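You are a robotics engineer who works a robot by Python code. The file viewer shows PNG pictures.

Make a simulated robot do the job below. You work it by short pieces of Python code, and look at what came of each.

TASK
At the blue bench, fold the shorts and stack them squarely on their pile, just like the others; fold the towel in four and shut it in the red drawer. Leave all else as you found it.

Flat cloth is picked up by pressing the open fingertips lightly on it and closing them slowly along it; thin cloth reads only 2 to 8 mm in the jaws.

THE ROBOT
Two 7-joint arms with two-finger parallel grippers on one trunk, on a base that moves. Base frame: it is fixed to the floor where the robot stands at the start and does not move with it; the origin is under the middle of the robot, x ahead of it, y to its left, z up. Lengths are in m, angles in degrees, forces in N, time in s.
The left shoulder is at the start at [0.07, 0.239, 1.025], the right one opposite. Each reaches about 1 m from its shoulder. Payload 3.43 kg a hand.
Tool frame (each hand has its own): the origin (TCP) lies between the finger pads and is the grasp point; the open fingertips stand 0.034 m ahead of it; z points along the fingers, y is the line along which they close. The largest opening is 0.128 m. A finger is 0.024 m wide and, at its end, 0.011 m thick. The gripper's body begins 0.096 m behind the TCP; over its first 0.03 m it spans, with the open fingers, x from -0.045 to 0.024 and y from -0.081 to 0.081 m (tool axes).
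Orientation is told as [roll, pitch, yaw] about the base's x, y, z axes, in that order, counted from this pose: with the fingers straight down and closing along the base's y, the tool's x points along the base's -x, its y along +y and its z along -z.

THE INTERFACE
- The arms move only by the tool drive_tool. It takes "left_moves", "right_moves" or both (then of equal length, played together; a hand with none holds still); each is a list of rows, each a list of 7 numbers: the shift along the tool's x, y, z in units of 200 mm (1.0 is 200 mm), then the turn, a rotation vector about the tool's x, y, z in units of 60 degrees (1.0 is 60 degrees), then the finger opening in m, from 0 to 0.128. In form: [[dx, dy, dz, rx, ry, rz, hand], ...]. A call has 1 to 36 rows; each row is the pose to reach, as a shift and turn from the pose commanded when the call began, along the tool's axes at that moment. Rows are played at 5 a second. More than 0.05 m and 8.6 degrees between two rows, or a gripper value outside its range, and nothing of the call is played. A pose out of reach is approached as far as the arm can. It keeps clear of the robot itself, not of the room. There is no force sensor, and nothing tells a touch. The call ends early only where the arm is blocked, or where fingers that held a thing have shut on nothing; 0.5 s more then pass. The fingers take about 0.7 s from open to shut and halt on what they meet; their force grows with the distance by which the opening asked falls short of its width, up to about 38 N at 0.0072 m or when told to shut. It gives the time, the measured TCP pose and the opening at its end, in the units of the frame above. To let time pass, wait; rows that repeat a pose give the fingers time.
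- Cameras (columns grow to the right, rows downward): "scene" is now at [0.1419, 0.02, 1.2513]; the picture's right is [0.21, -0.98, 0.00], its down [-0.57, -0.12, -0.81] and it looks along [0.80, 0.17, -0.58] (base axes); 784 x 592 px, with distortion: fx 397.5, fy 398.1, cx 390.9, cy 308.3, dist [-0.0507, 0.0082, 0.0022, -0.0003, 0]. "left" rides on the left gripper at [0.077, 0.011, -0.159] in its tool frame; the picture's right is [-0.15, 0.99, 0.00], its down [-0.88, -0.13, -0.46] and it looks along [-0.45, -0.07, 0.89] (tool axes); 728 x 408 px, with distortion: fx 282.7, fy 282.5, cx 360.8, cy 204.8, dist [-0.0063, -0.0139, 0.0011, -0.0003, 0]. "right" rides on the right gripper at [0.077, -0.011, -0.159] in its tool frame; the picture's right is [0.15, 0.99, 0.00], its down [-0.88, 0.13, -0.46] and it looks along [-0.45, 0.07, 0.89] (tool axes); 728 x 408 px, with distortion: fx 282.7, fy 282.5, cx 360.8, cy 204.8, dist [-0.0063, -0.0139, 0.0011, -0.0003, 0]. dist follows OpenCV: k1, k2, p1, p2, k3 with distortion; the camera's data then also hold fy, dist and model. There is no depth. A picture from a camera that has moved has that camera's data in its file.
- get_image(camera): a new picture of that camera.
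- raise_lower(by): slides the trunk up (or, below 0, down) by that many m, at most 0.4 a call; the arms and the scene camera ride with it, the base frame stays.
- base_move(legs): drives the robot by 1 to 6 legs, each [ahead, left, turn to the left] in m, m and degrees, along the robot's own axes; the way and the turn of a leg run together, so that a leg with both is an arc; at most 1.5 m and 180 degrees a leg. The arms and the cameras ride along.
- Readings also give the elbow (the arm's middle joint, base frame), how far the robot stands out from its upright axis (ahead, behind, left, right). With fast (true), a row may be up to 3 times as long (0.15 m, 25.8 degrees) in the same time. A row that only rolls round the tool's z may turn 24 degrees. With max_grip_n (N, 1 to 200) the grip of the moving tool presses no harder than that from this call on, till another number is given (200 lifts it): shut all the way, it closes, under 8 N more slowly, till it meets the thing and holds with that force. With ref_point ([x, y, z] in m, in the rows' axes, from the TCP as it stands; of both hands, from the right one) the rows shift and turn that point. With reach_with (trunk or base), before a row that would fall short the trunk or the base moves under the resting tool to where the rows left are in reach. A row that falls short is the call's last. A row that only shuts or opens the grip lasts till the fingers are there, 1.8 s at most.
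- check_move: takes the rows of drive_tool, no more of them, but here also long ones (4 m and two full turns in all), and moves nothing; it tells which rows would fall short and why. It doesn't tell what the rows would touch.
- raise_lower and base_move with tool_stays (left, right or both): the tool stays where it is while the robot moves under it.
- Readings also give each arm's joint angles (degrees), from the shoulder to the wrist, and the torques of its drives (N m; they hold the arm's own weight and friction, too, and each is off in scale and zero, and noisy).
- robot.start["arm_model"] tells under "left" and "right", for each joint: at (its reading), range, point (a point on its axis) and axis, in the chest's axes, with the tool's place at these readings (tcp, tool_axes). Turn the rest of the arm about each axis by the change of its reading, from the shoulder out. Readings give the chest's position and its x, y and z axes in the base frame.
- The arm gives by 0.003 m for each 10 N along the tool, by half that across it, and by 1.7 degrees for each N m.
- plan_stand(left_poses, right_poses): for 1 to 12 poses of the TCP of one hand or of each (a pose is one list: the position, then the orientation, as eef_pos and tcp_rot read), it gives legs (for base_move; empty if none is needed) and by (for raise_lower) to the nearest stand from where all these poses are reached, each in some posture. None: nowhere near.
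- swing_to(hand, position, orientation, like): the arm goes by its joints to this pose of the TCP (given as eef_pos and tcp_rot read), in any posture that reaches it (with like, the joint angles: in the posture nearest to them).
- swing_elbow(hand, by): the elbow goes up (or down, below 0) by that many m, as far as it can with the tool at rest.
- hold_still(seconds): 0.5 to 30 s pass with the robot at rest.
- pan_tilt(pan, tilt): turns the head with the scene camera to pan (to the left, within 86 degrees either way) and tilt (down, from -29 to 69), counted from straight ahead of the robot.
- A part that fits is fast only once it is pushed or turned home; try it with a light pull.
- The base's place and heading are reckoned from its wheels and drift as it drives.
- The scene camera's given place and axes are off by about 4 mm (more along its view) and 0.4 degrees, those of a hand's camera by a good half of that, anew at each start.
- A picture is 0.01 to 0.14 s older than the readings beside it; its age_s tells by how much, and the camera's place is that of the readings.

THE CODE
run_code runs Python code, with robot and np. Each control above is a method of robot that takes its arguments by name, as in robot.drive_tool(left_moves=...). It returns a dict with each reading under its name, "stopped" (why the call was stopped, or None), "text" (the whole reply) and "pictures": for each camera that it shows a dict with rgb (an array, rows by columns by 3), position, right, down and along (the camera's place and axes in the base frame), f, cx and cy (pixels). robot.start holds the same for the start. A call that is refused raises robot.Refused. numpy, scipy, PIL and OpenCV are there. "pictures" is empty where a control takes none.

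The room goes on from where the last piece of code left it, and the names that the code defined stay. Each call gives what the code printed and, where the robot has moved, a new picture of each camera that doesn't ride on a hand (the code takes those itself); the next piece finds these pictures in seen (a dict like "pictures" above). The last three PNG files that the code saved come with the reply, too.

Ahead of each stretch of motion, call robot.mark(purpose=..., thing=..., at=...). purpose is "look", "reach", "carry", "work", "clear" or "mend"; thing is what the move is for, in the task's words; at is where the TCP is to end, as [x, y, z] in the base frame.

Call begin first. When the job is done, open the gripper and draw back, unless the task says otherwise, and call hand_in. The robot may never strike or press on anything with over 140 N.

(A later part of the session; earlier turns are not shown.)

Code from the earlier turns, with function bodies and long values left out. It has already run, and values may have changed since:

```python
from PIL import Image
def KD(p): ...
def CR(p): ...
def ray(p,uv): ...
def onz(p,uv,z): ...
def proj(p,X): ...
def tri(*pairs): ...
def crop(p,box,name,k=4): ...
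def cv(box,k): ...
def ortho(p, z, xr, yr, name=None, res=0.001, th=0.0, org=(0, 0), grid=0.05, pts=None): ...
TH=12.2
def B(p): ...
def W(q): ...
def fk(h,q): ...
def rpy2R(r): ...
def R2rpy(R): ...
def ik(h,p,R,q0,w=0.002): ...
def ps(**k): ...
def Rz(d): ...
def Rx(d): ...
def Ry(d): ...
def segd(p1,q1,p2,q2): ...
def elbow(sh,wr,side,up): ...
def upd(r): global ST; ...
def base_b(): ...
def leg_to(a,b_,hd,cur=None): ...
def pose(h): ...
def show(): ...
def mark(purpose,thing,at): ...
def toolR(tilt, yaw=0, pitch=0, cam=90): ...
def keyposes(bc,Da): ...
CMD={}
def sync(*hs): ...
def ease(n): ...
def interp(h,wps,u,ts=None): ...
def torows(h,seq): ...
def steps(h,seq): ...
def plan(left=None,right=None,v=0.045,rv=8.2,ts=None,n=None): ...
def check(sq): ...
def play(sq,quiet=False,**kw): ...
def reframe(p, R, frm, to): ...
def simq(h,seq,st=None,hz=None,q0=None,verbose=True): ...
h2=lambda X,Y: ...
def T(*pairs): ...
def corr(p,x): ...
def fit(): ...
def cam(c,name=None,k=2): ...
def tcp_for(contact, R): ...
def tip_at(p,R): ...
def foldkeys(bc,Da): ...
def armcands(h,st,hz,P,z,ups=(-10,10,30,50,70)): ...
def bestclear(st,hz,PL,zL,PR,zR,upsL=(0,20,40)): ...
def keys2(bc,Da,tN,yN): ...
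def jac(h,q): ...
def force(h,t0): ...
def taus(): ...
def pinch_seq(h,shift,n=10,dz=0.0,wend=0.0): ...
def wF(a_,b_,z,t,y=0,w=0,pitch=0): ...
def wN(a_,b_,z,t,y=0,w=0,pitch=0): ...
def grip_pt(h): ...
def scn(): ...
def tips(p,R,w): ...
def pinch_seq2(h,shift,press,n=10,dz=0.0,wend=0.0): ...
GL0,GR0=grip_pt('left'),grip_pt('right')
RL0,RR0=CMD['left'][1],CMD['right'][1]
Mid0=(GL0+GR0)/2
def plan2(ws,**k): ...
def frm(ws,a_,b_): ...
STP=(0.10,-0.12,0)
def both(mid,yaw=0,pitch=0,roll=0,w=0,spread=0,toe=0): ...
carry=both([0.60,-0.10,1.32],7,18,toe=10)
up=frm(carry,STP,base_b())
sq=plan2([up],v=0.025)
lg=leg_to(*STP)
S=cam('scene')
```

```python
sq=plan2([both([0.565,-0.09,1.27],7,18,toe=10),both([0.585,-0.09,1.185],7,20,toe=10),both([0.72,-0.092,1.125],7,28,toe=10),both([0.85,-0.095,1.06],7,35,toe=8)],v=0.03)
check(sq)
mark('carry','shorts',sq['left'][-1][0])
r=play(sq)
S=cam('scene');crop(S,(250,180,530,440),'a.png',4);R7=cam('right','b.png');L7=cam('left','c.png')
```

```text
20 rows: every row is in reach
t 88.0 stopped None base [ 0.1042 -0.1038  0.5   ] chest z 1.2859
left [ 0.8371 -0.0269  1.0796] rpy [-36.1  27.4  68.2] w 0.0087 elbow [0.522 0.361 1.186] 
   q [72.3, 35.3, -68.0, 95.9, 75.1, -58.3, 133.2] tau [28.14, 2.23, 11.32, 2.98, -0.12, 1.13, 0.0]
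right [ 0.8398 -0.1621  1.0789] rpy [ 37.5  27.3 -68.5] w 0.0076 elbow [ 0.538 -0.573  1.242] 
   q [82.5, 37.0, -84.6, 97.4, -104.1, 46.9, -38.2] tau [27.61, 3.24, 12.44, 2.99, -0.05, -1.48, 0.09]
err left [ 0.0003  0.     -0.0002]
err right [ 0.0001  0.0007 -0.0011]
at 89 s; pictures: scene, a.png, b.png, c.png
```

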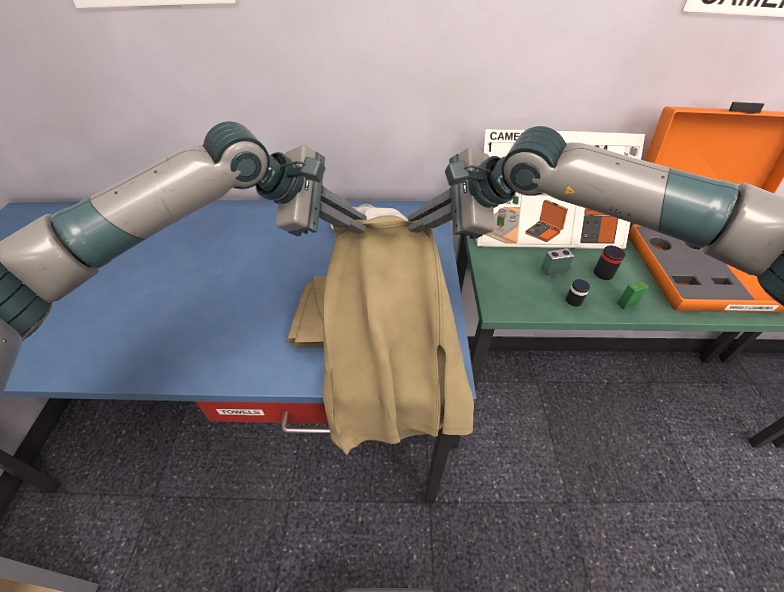

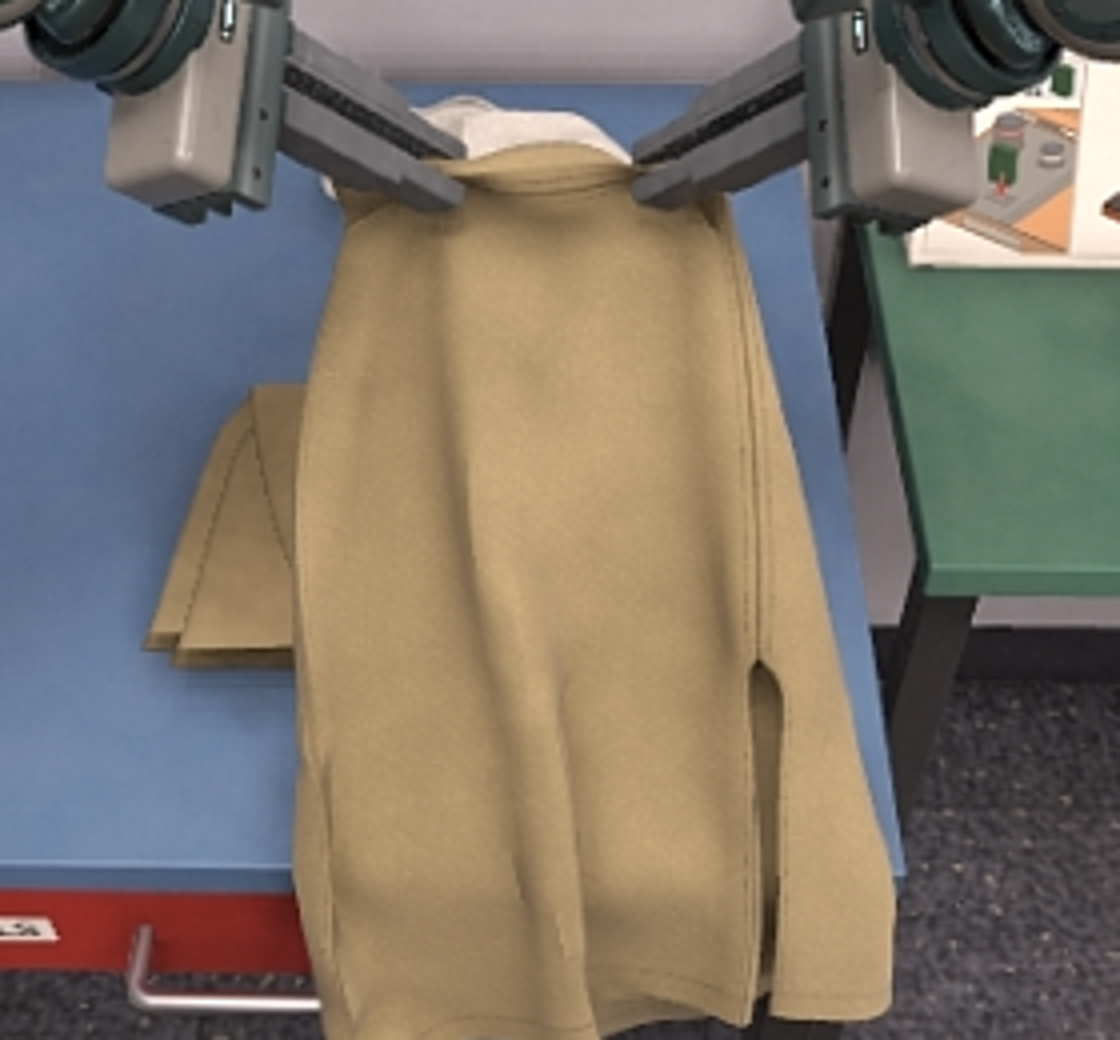

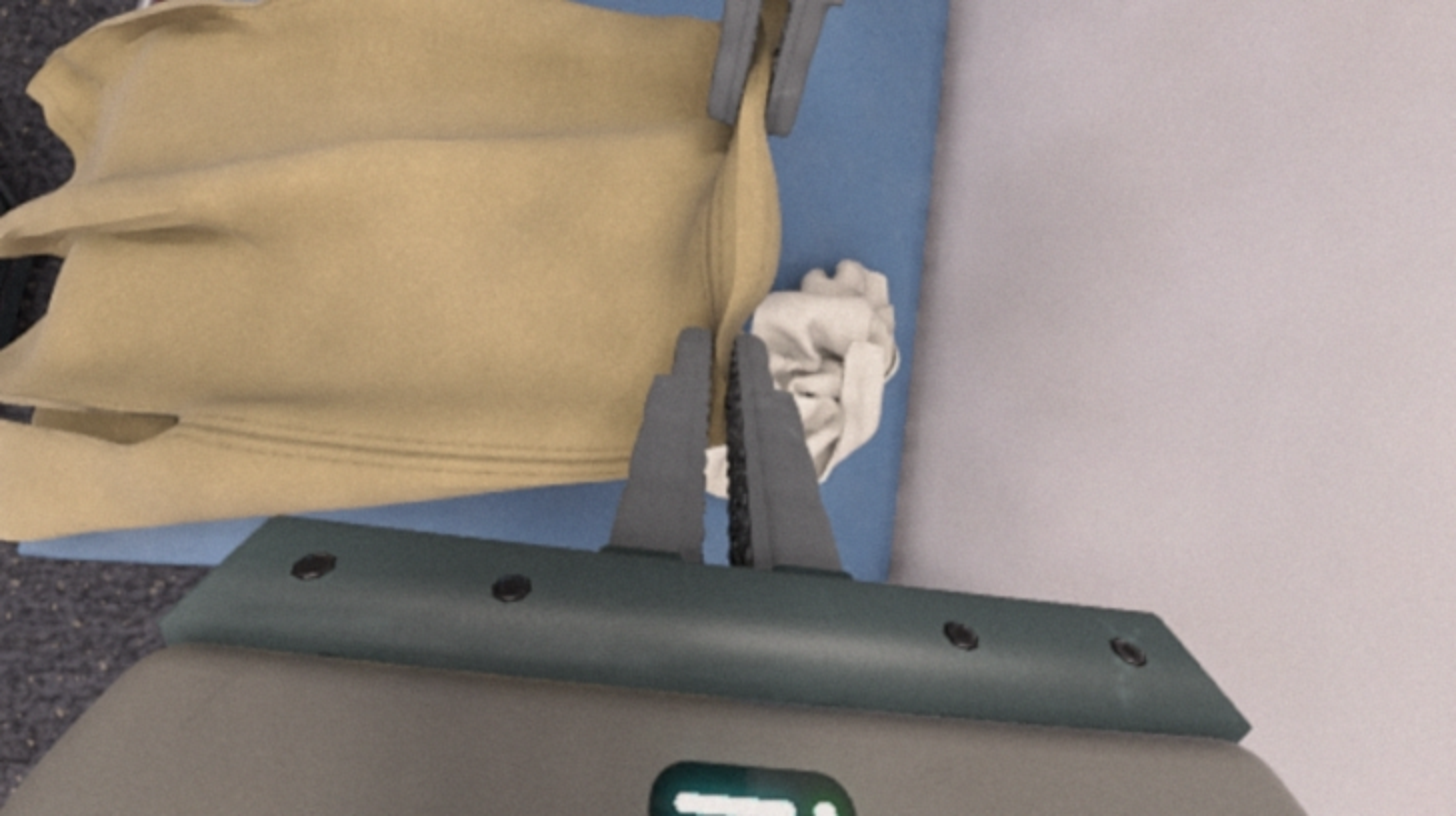

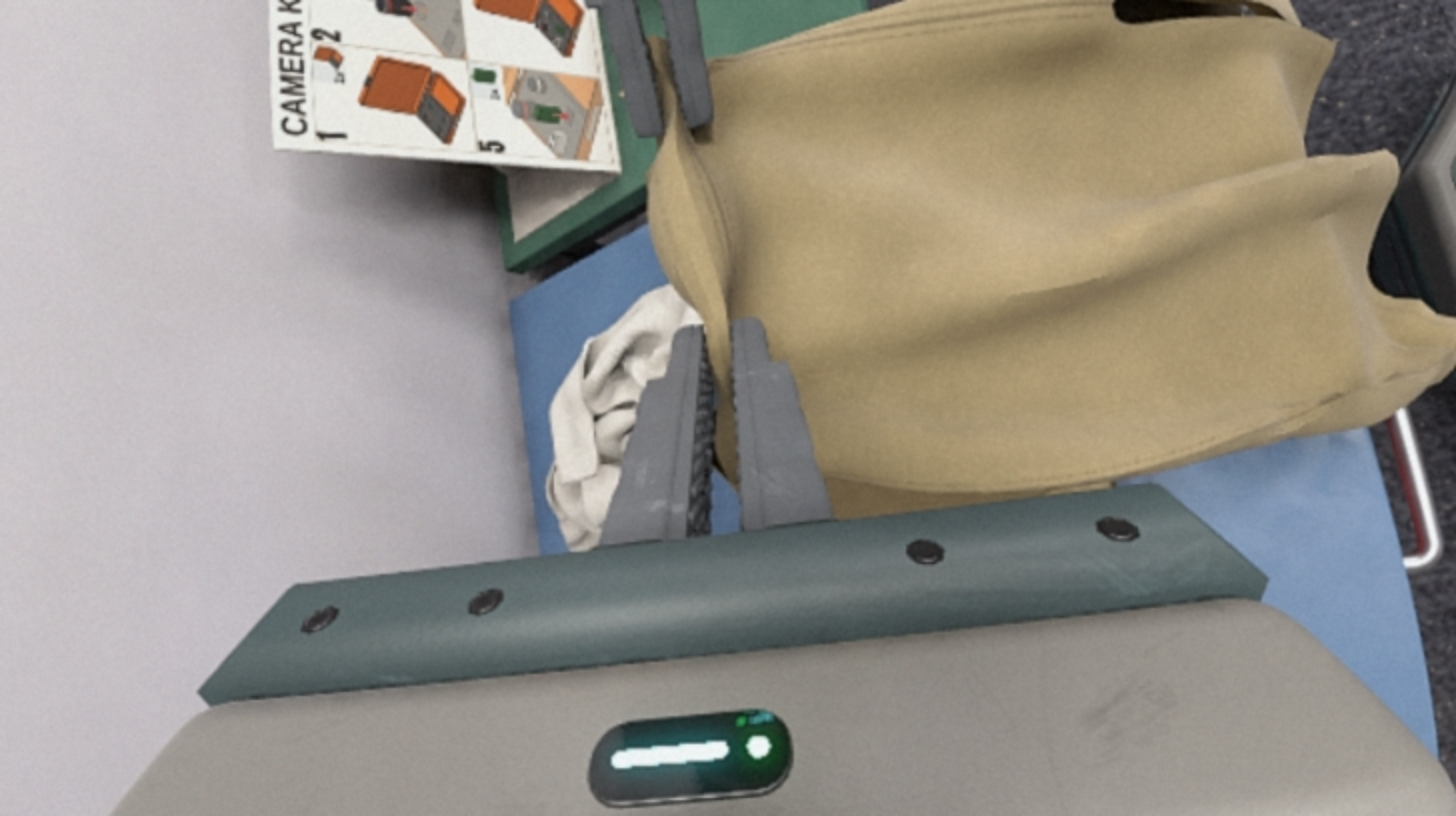

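```python
sq=plan2([both([0.78,-0.10,1.20],7,30,toe=8),both([0.70,-0.11,1.34],7,25,toe=8)],v=0.035)
check(sq)
mark('mend','shorts',sq['left'][-1][0])
r=play(sq)
S=cam('scene');crop(S,(250,80,530,420),'a.png',3);R7=cam('right','b.png');L7=cam('left','c.png')
```

```text
13 rows: every row is in reach
t 92.2 stopped None base [ 0.1042 -0.1038  0.5   ] chest z 1.2852
left [ 0.6905 -0.0421  1.3613] rpy [-25.   29.7  73.5] w 0.0087 elbow [0.532 0.356 1.361] 
   q [99.2, 34.1, -58.8, 105.3, 100.0, -85.0, 156.2] tau [25.84, -1.14, 10.25, -1.26, -0.05, 0.84, 0.0]
right [ 0.6935 -0.1765  1.3611] rpy [ 26.9  29.1 -73.7] w 0.0076 elbow [ 0.504 -0.594  1.41 ] 
   q [109.4, 40.3, -73.8, 107.5, -75.4, 74.1, -24.9] tau [22.68, 0.62, 10.54, -1.04, 0.13, -1.35, 0.1]
err left [ 0.0001  0.0004 -0.0006]
err right [ 0.0002  0.0008 -0.001 ]
at 95 s; pictures: scene, a.png, b.png, c.png
```

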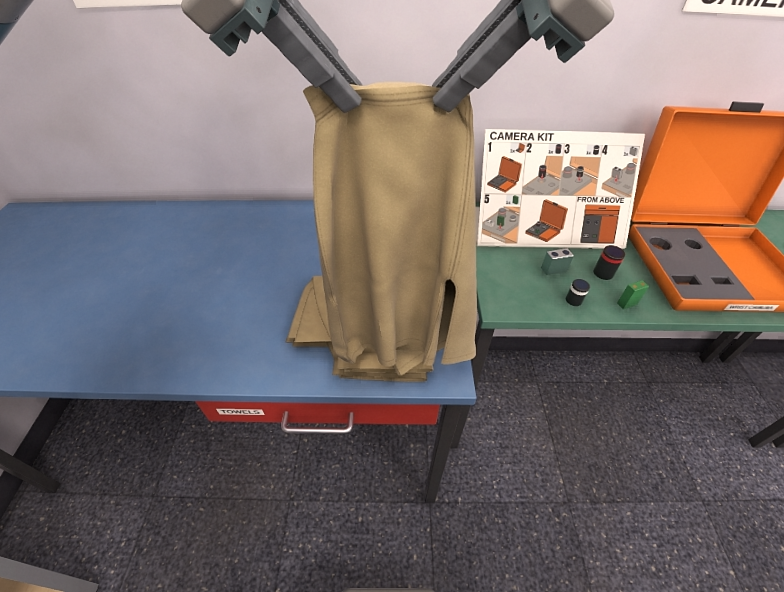

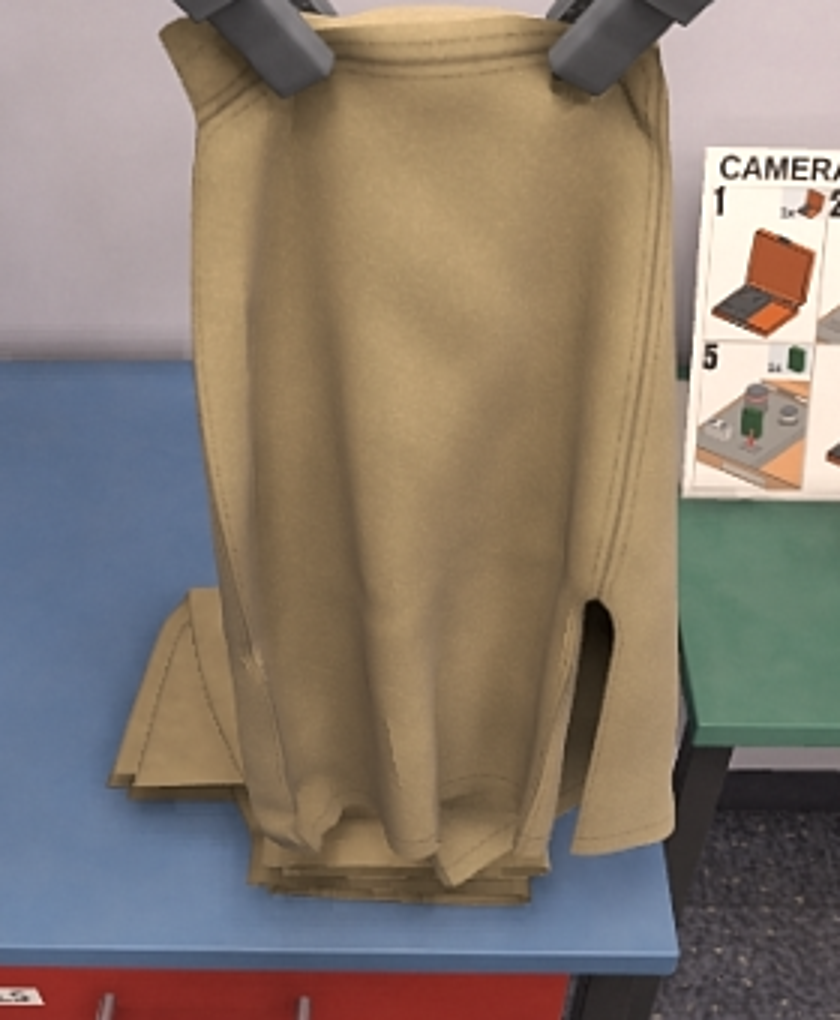

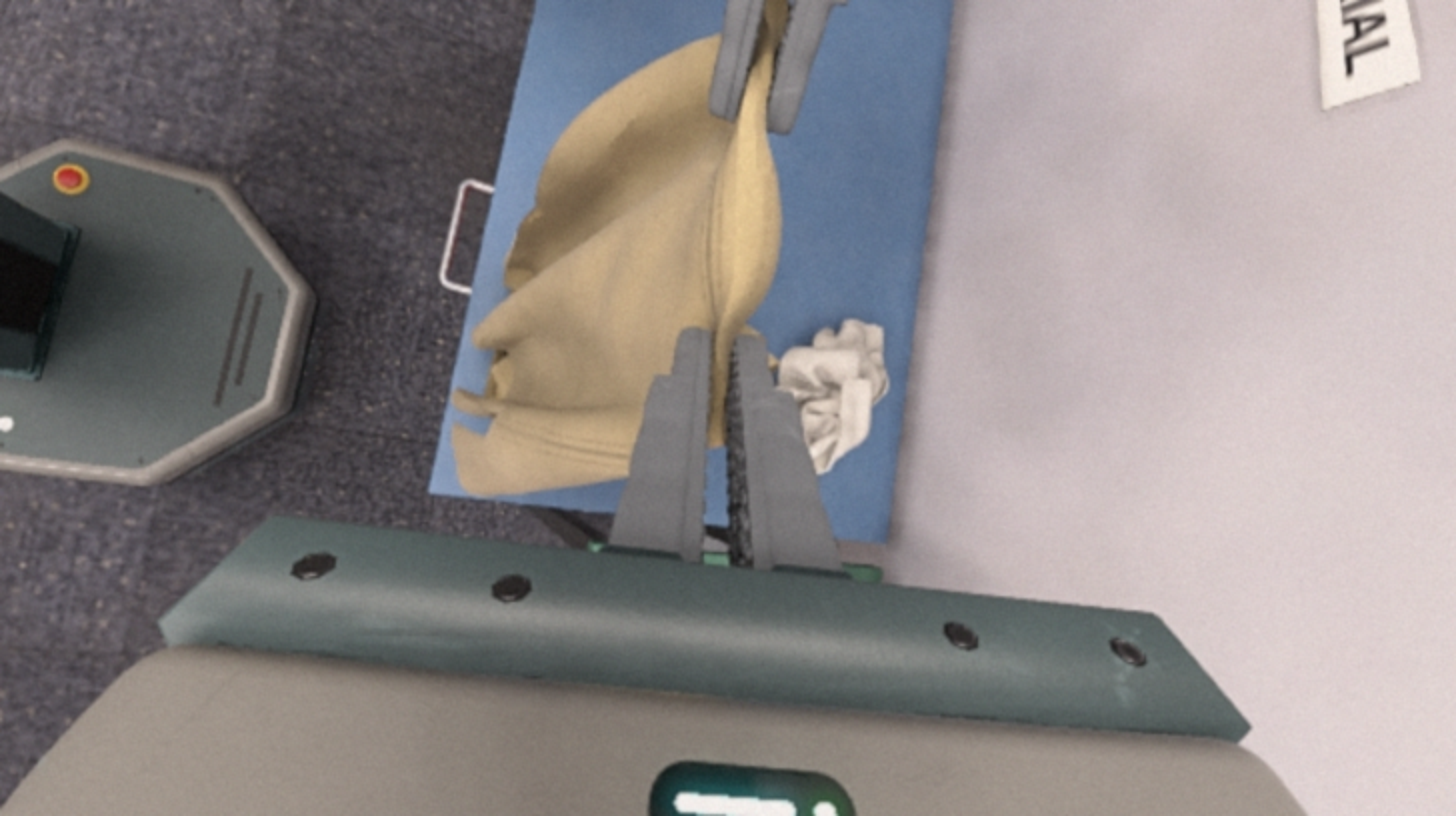

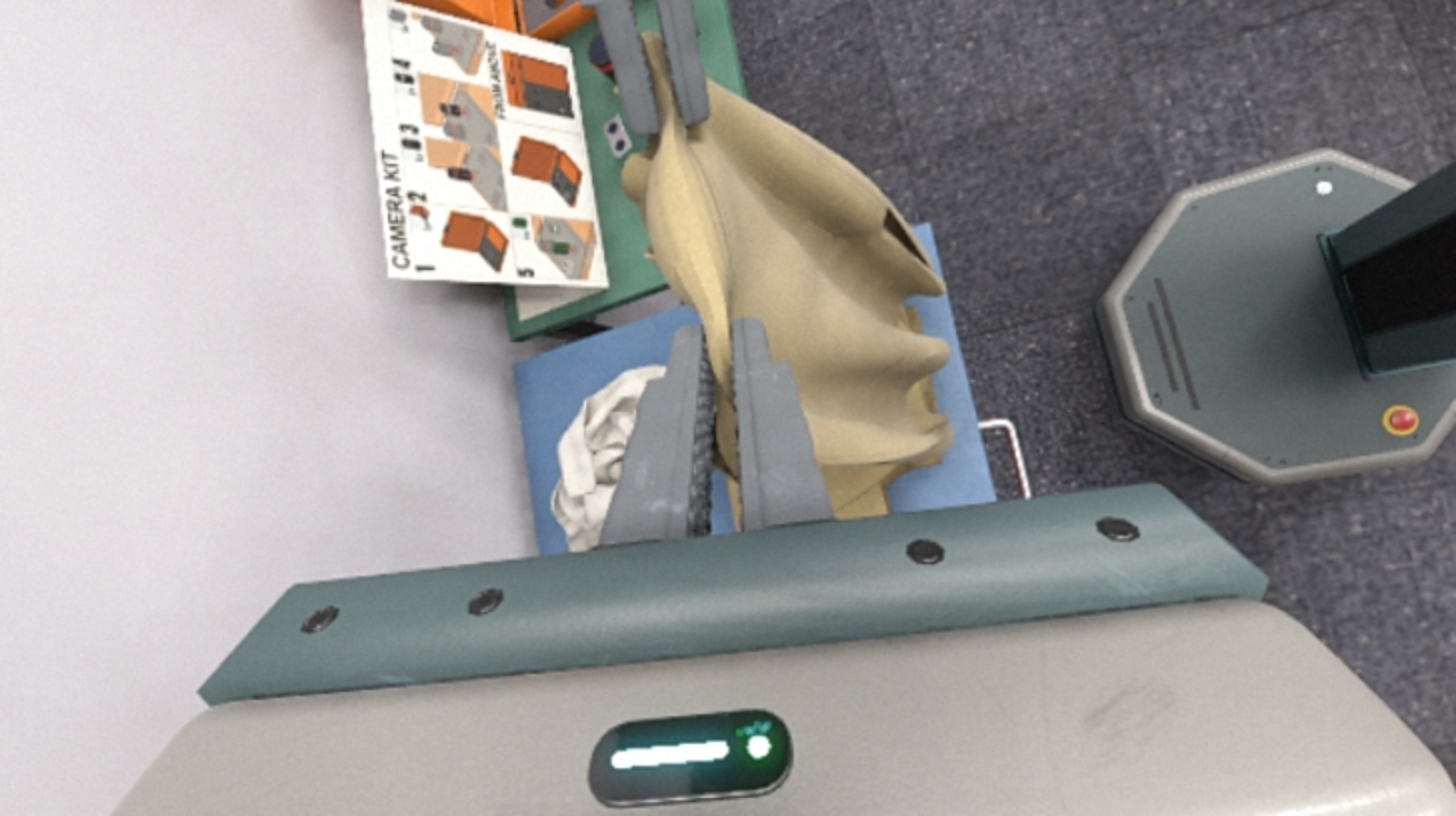

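```python
def gp(pt,R,w): return (np.array(pt,float)-0.028*R[:,2],R,w)
pl,Rl,_=CMD['left'];pr,Rr,_=CMD['right'];gr=pr+0.028*Rr[:,2]
Rbase=toolR(-12,0,pitch=30,cam=-90)
n=28
RLp=toolR(72,0,cam=90)
left=[(pl,Rl,0.045),(pl-0.045*Rl[:,2]+[0,0.02,0],Rl,0.06),gp([0.70,0.13,1.22],toolR(55,-5,pitch=10,cam=90),0.08),gp([0.69,0.12,1.01],RLp,0.08)]
right=[(pr,Rr,0),gp(gr+[0,0,0.01],Rr,0),gp(gr+[0,0,0.02],Rbase@Rz(90),0),gp(gr+[0,0,0.025],Rbase@Rz(179),0)]
sq=plan(left=left,right=right,ts=[0.04,0.15,0.6,1],n=32)
print([steps(h,sq[h]) for h in sq]);check(sq)
for h in sq:simq(h,sq[h])
```

```text
[(np.float64(0.024652999131370774), np.float64(1.935155492727738)), (np.float64(0.004230035878483029), np.float64(7.67241379310348))]
32 rows: every row is in reach
2 [ 99.  34. -59. 104. 100. -85. 155.] 0.0 [0.53 0.35 1.36]
5 [101.  38. -56. 102. 105. -89. 152.] 0.0 [0.51 0.38 1.37]
8 [ 96.  43. -53. 101. 110. -88. 146.] 0.0 [0.49 0.41 1.34]
11 [ 89.  49. -51. 100. 114. -86. 138.] 0.0 [0.47 0.44 1.3 ]
14 [ 81.  54. -49.  98. 119. -84. 129.] 0.0 [0.44 0.47 1.27]
17 [ 73.  56. -48.  95. 123. -82. 121.] 0.0 [0.42 0.48 1.23]
20 [ 66.  57. -47.  95. 126. -78. 117.] 0.0 [0.41 0.48 1.2 ]
23 [ 58.  57. -47.  94. 128. -74. 112.] 0.0 [0.39 0.48 1.17]
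26 [ 51.  56. -47.  91. 131. -71. 106.] 0.0 [0.38 0.48 1.14]
29 [ 44.  54. -46.  88. 134. -70. 100.] 0.0 [0.37 0.47 1.11]
31 [ 42.  54. -46.  87. 135. -70.  98.] 0.0 [0.37 0.47 1.1 ]
2 [109.  40. -74. 105. -75.  74. -27.] 0.0 [ 0.5  -0.59  1.41]
5 [110.  39. -74. 105. -74.  75. -26.] 0.0 [ 0.5  -0.59  1.41]
8 [113.  39. -77. 108. -79.  74.  -0.] 0.0 [ 0.5  -0.59  1.43]
11 [116.  38. -80. 109. -83.  75.  25.] 0.0 [ 0.49 -0.58  1.45]
14 [120.  35. -82. 109. -84.  79.  48.] 0.0 [ 0.49 -0.56  1.47]
17 [122.  32. -85. 107. -83.  83.  70.] 0.0 [ 0.49 -0.54  1.49]
20 [124.  31. -86. 106. -82.  83.  92.] 0.0 [ 0.49 -0.53  1.5 ]
23 [125.  31. -87. 106. -82.  82. 115.] 0.0 [ 0.49 -0.53  1.51]
26 [126.  31. -88. 106. -81.  82. 138.] 0.0 [ 0.48 -0.53  1.51]
29 [127.  31. -90. 106. -80.  81. 159.] 0.0 [ 0.48 -0.53  1.52]
31 [127.  31. -90. 106. -80.  81. 164.] 0.0 [ 0.48 -0.53  1.52]
at 97 s; pictures: scene
```

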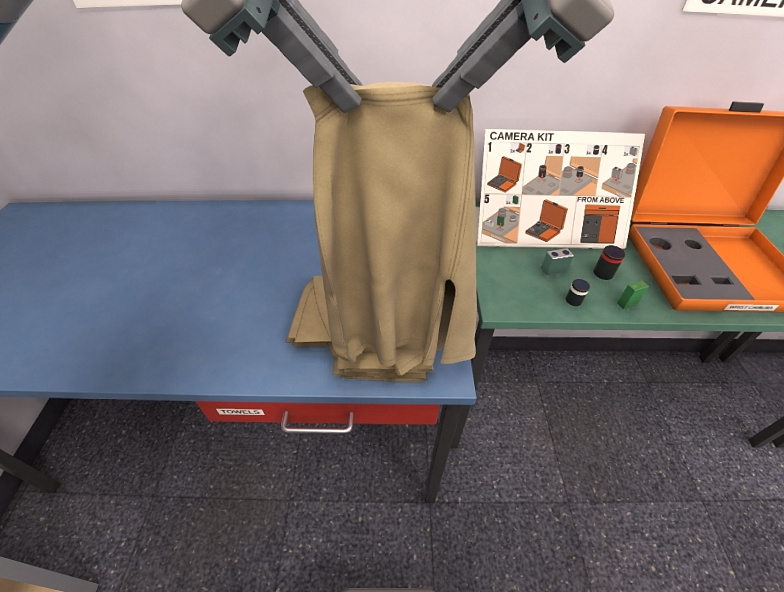

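```python
right=[(pr,Rr,0),gp(gr+[0,0,0.01],Rr,0),gp(gr+[0,0,0.02],Rbase@Rz(60),0),gp(gr+[0,0,0.025],Rbase@Rz(120),0)]
sq=plan(left=left,right=right,ts=[0.06,0.2,0.6,1],n=23)
print([steps(h,sq[h]) for h in sq])
mark('mend','shorts',sq['left'][-1][0])
r=play(sq)
S=cam('scene');crop(S,(300,40,580,420),'a.png',3);R7=cam('right','b.png');L7=cam('left','c.png')
```

```text
[(np.float64(0.03436370980094228), np.float64(3.1567223975121164)), (np.float64(0.004660630932462384), np.float64(7.895056027043309))]
t 102.7 stopped None base [ 0.1042 -0.1038  0.5   ] chest z 1.2853
left [0.6908 0.1467 1.0188] rpy [ 0.3 71.8 90.2] w 0.0798 elbow [0.364 0.473 1.104] 
   q [42.6, 54.7, -46.7, 88.3, 134.8, -68.8, 98.2] tau [21.17, 12.22, 9.39, 4.81, 0.85, 0.32, 0.05]
right [ 0.6881 -0.1679  1.3881] rpy [-25.7  20.2 148.7] w 0.0069 elbow [ 0.489 -0.538  1.508] 
   q [125.3, 31.6, -86.4, 107.6, -81.4, 83.2, 106.9] tau [21.2, 1.23, 10.26, -3.17, -0.46, -0.91, 0.13]
err left [0.0008 0.0001 0.0001]
err right [-0.0001  0.0001 -0.0009]
at 104 s; pictures: scene, a.png, b.png, c.png
```

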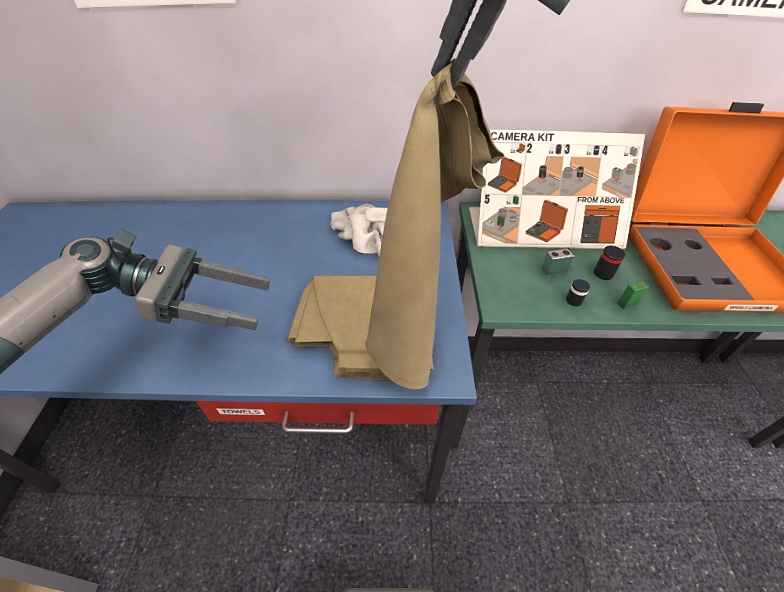

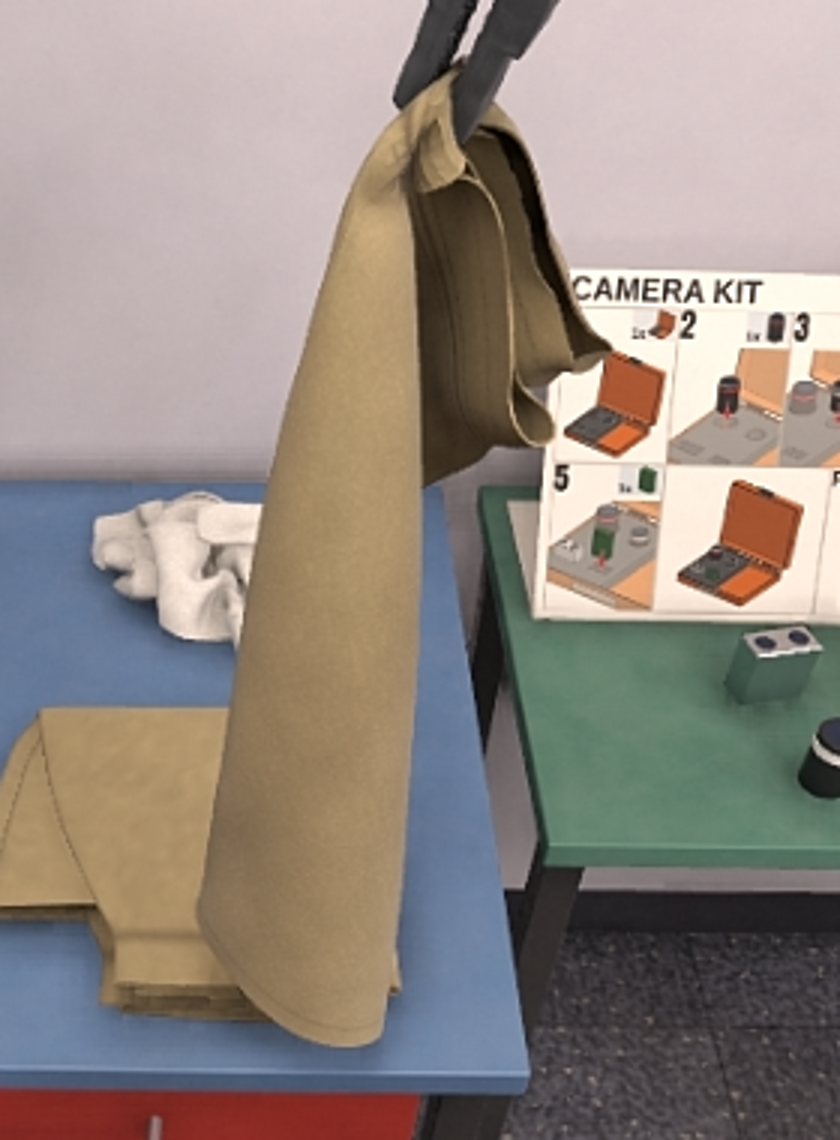

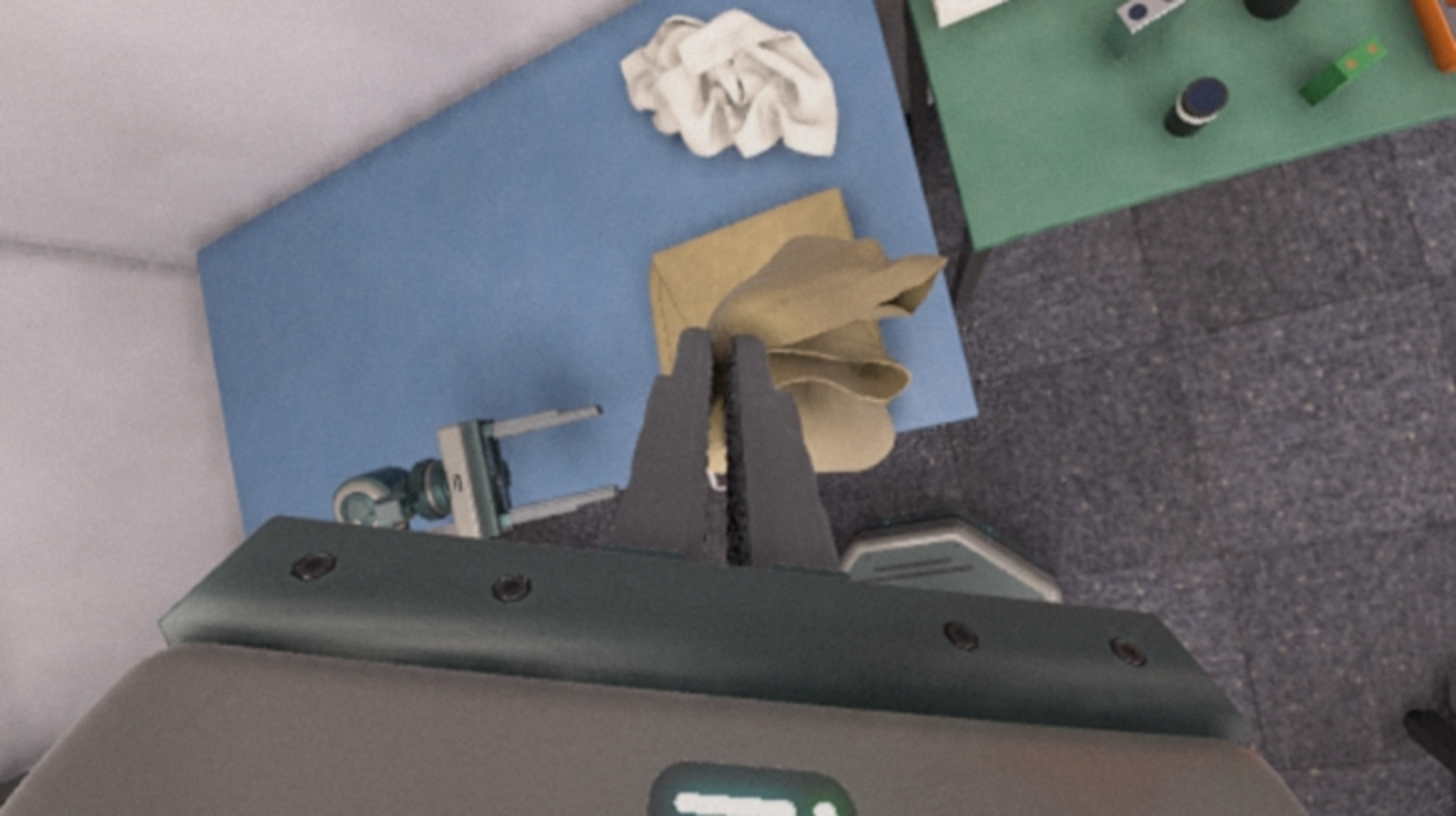

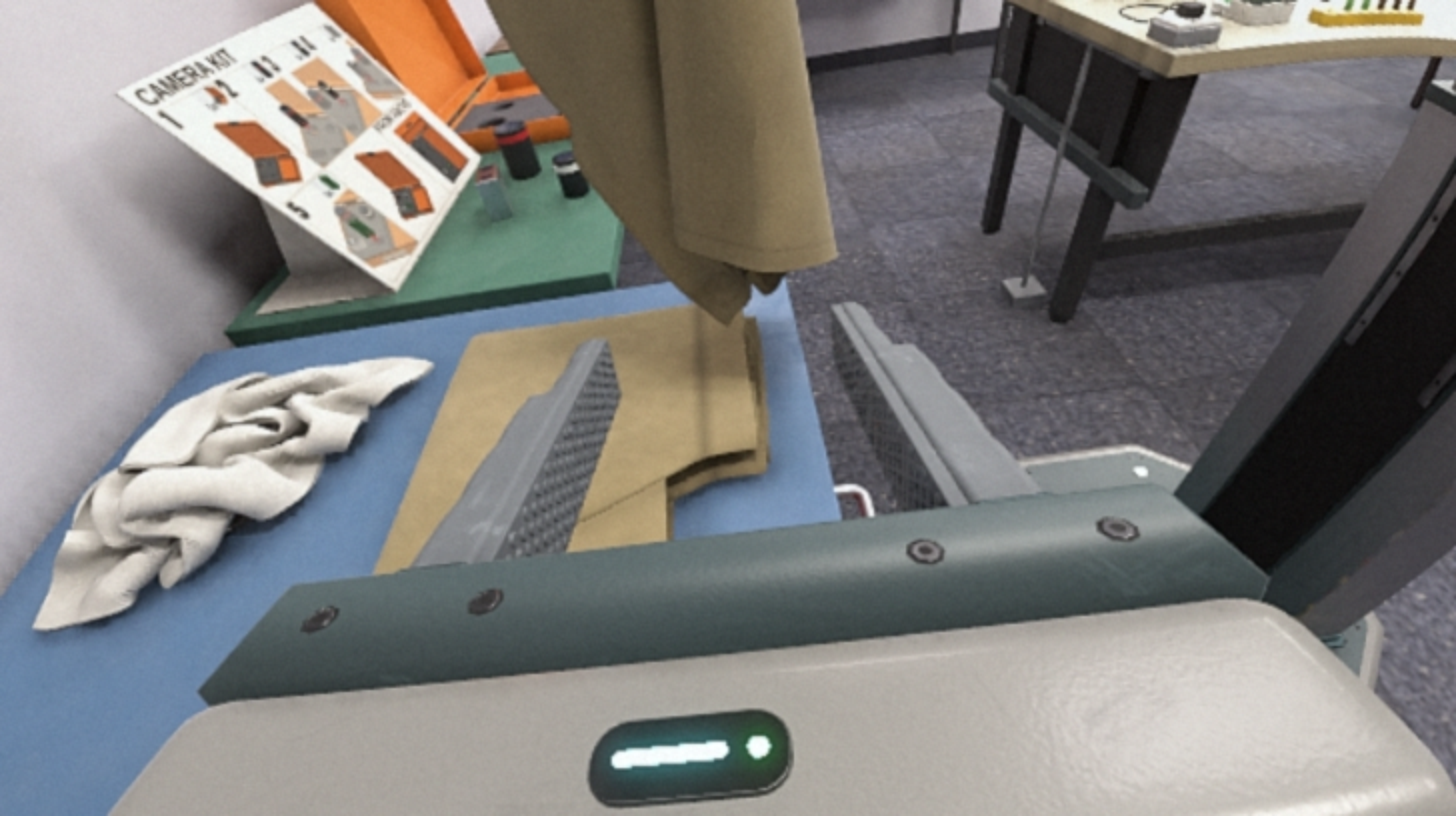

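```python
L7=cam('left');S=cam('scene');R7=cam('right')
im=L7['rgb'][0:180,230:440].astype(float);im=np.clip((im-20)*1.7,0,255).astype(np.uint8)
Image.fromarray(im).resize((1260,1080),Image.BICUBIC).save('a.png')
im=R7['rgb'][100:260,330:490].astype(float);im=np.clip((im-20)*1.4,0,255).astype(np.uint8)
Image.fromarray(im).resize((1120,1120),Image.BICUBIC).save('b.png')
s3=cv((300,40),3)
print('upper waist corner',T((S,s3(612,350)),(R7,h2(946,260))))
print('lower waist corner',T((S,s3(553,435)),(R7,h2(908,380))))
print(grip_pt('right'))
```

```text
upper waist corner (array([ 0.7381, -0.2513,  1.2492]), [0.0007, 0.0007])
lower waist corner (array([ 0.6849, -0.2195,  1.2372]), [0.0001, 0.0001])
[ 0.7018 -0.162   1.3644]
at 104 s; pictures: a.png, b.png
```

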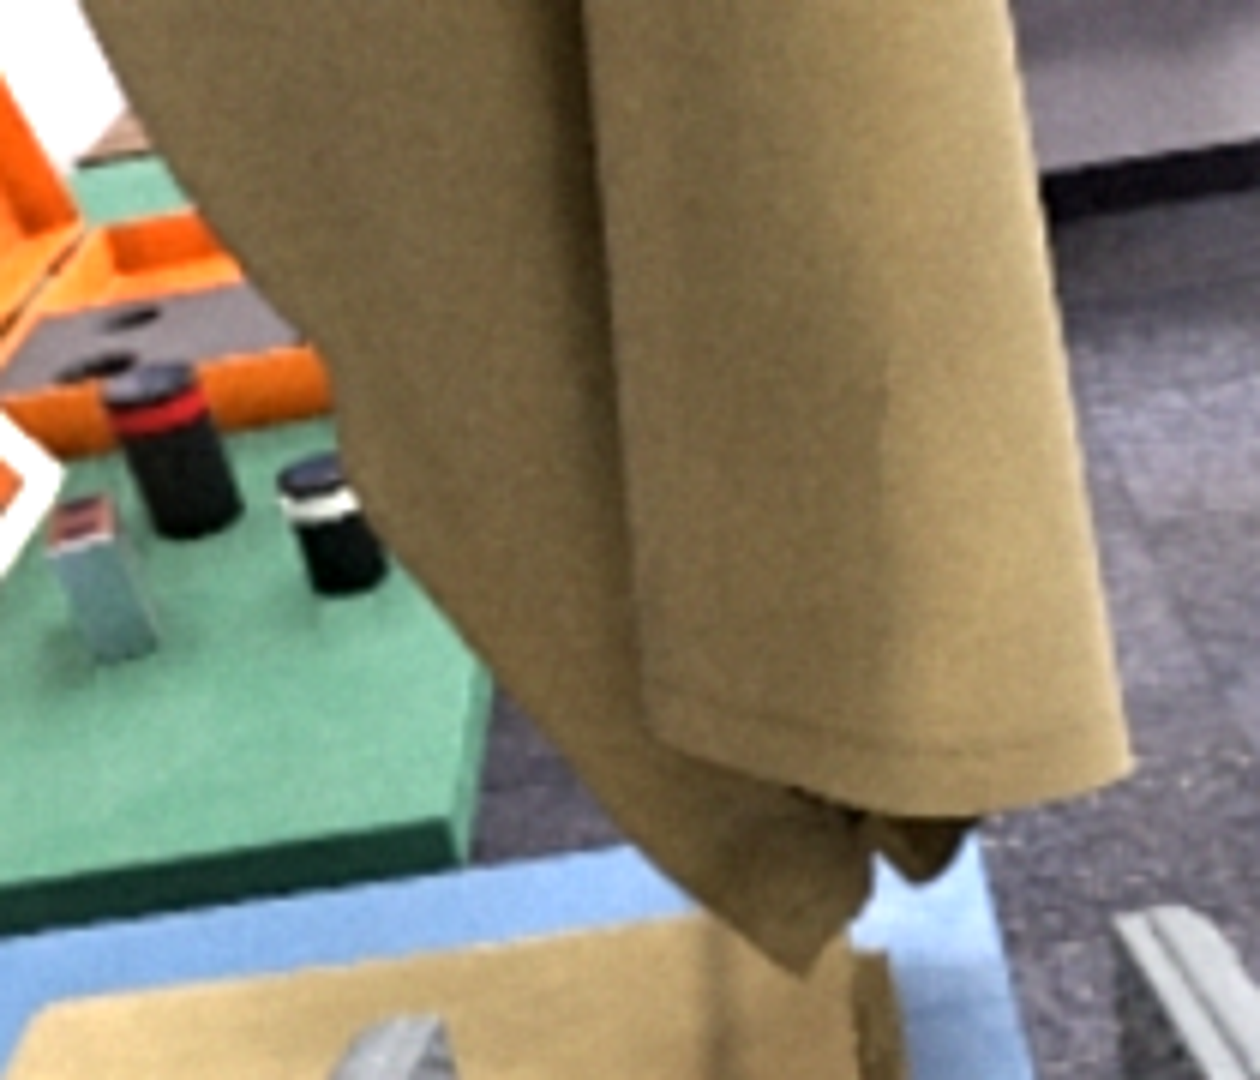

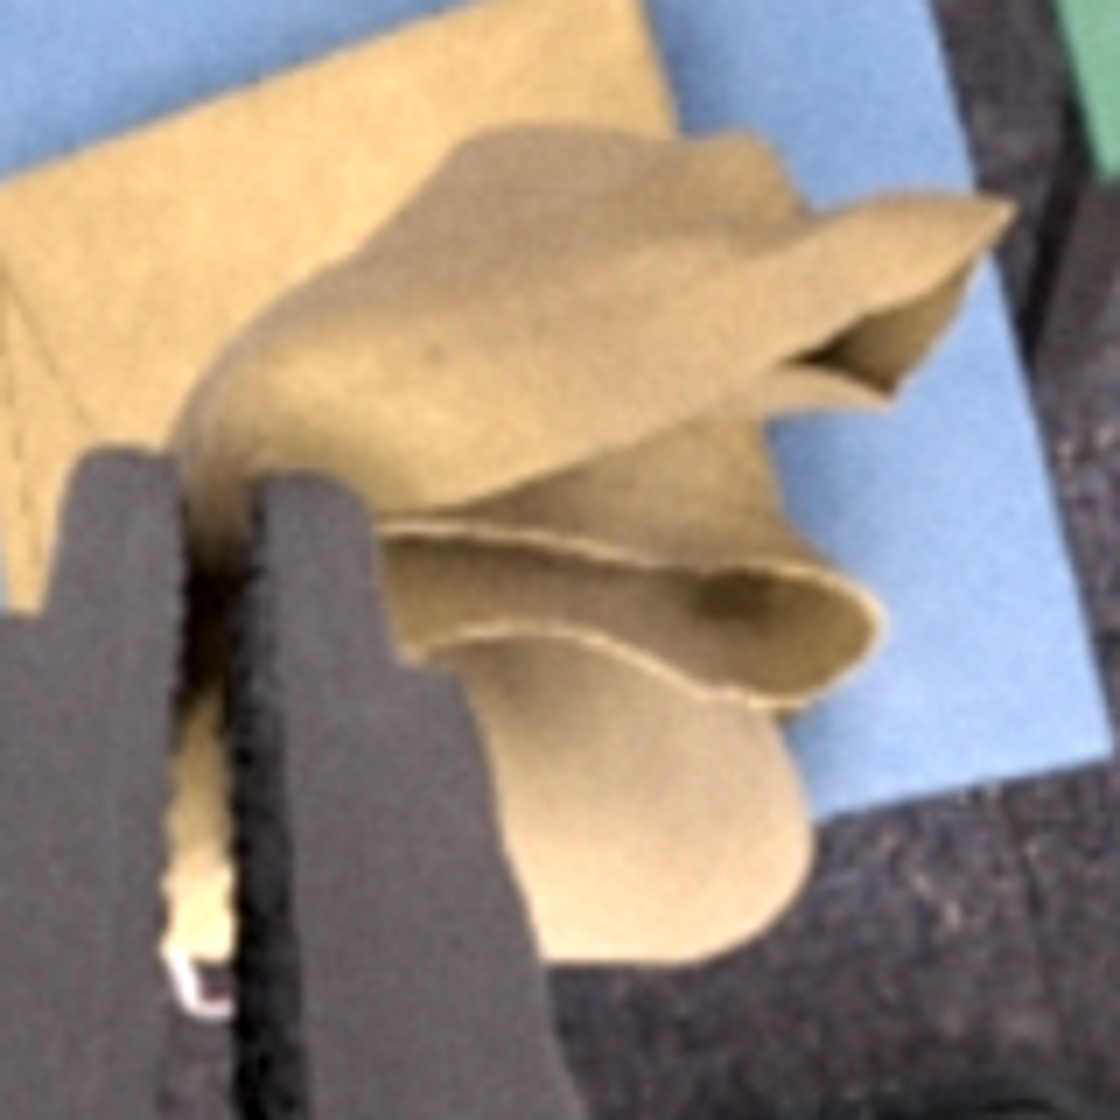

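```python
gr=CMD['right'][0]+0.028*CMD['right'][1][:,2]
Rb2=toolR(-18,0,pitch=28,cam=-90)
left=[gp([0.70,0.13,1.12],toolR(76,0,cam=90),0.09),gp([0.70,0.05,1.225],toolR(82,5,cam=90),0.11)]
right=[gp(gr,Rbase@Rz(40),0),gp(gr,Rb2@Rz(-35),0)]
sq=plan(left=left,right=right,ts=[0.5,1])
check(sq)
for h in sq:simq(h,sq[h][::3]+sq[h][-1:])
mark('mend','shorts',sq['left'][-1][0])
r=play(sq)
S=cam('scene');crop(S,(260,20,560,400),'a.png',3);R7=cam('right','b.png');L7=cam('left','c.png')
```

```text
23 rows: every row is in reach
2 [ 47.  55. -45.  87. 138. -72. 102.] 0.0 [0.37 0.48 1.12]
5 [ 51.  56. -43.  93. 141. -67. 111.] 0.0 [0.38 0.48 1.15]
8 [ 56.  54. -44. 102. 139. -56. 121.] 0.0 [0.4  0.47 1.16]
2 [123.  31. -85. 106. -83.  84.  62.] 0.0 [ 0.49 -0.53  1.5 ]
5 [120.  32. -81. 107. -84.  84.  -8.] 0.0 [ 0.5  -0.54  1.48]
8 [117.  33. -78. 106. -82.  85. -52.] 0.0 [ 0.5  -0.55  1.47]
t 109.4 stopped None base [ 0.1042 -0.1038  0.5   ] chest z 1.2851
left [0.6992 0.0775 1.2286] rpy [ 0.9 82.  95.9] w 0.1102 elbow [0.399 0.474 1.156] 
   q [55.6, 54.9, -43.4, 102.9, 138.4, -55.4, 121.5] tau [21.3, 8.77, 10.26, 3.16, 0.73, 0.65, -0.03]
right [ 0.6899 -0.1709  1.3883] rpy [ 32.8  -2.5 -51.1] w 0.006 elbow [ 0.505 -0.553  1.468] 
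   q [118.1, 33.8, -77.7, 107.0, -81.5, 84.6, -50.7] tau [22.85, 0.02, 10.13, -2.11, -0.48, -0.96, -0.01]
err left [ 0.0016 -0.0001 -0.0003]
err right [ 0.0005 -0.0001 -0.0004]
at 111 s; pictures: scene, a.png, b.png, c.png
```

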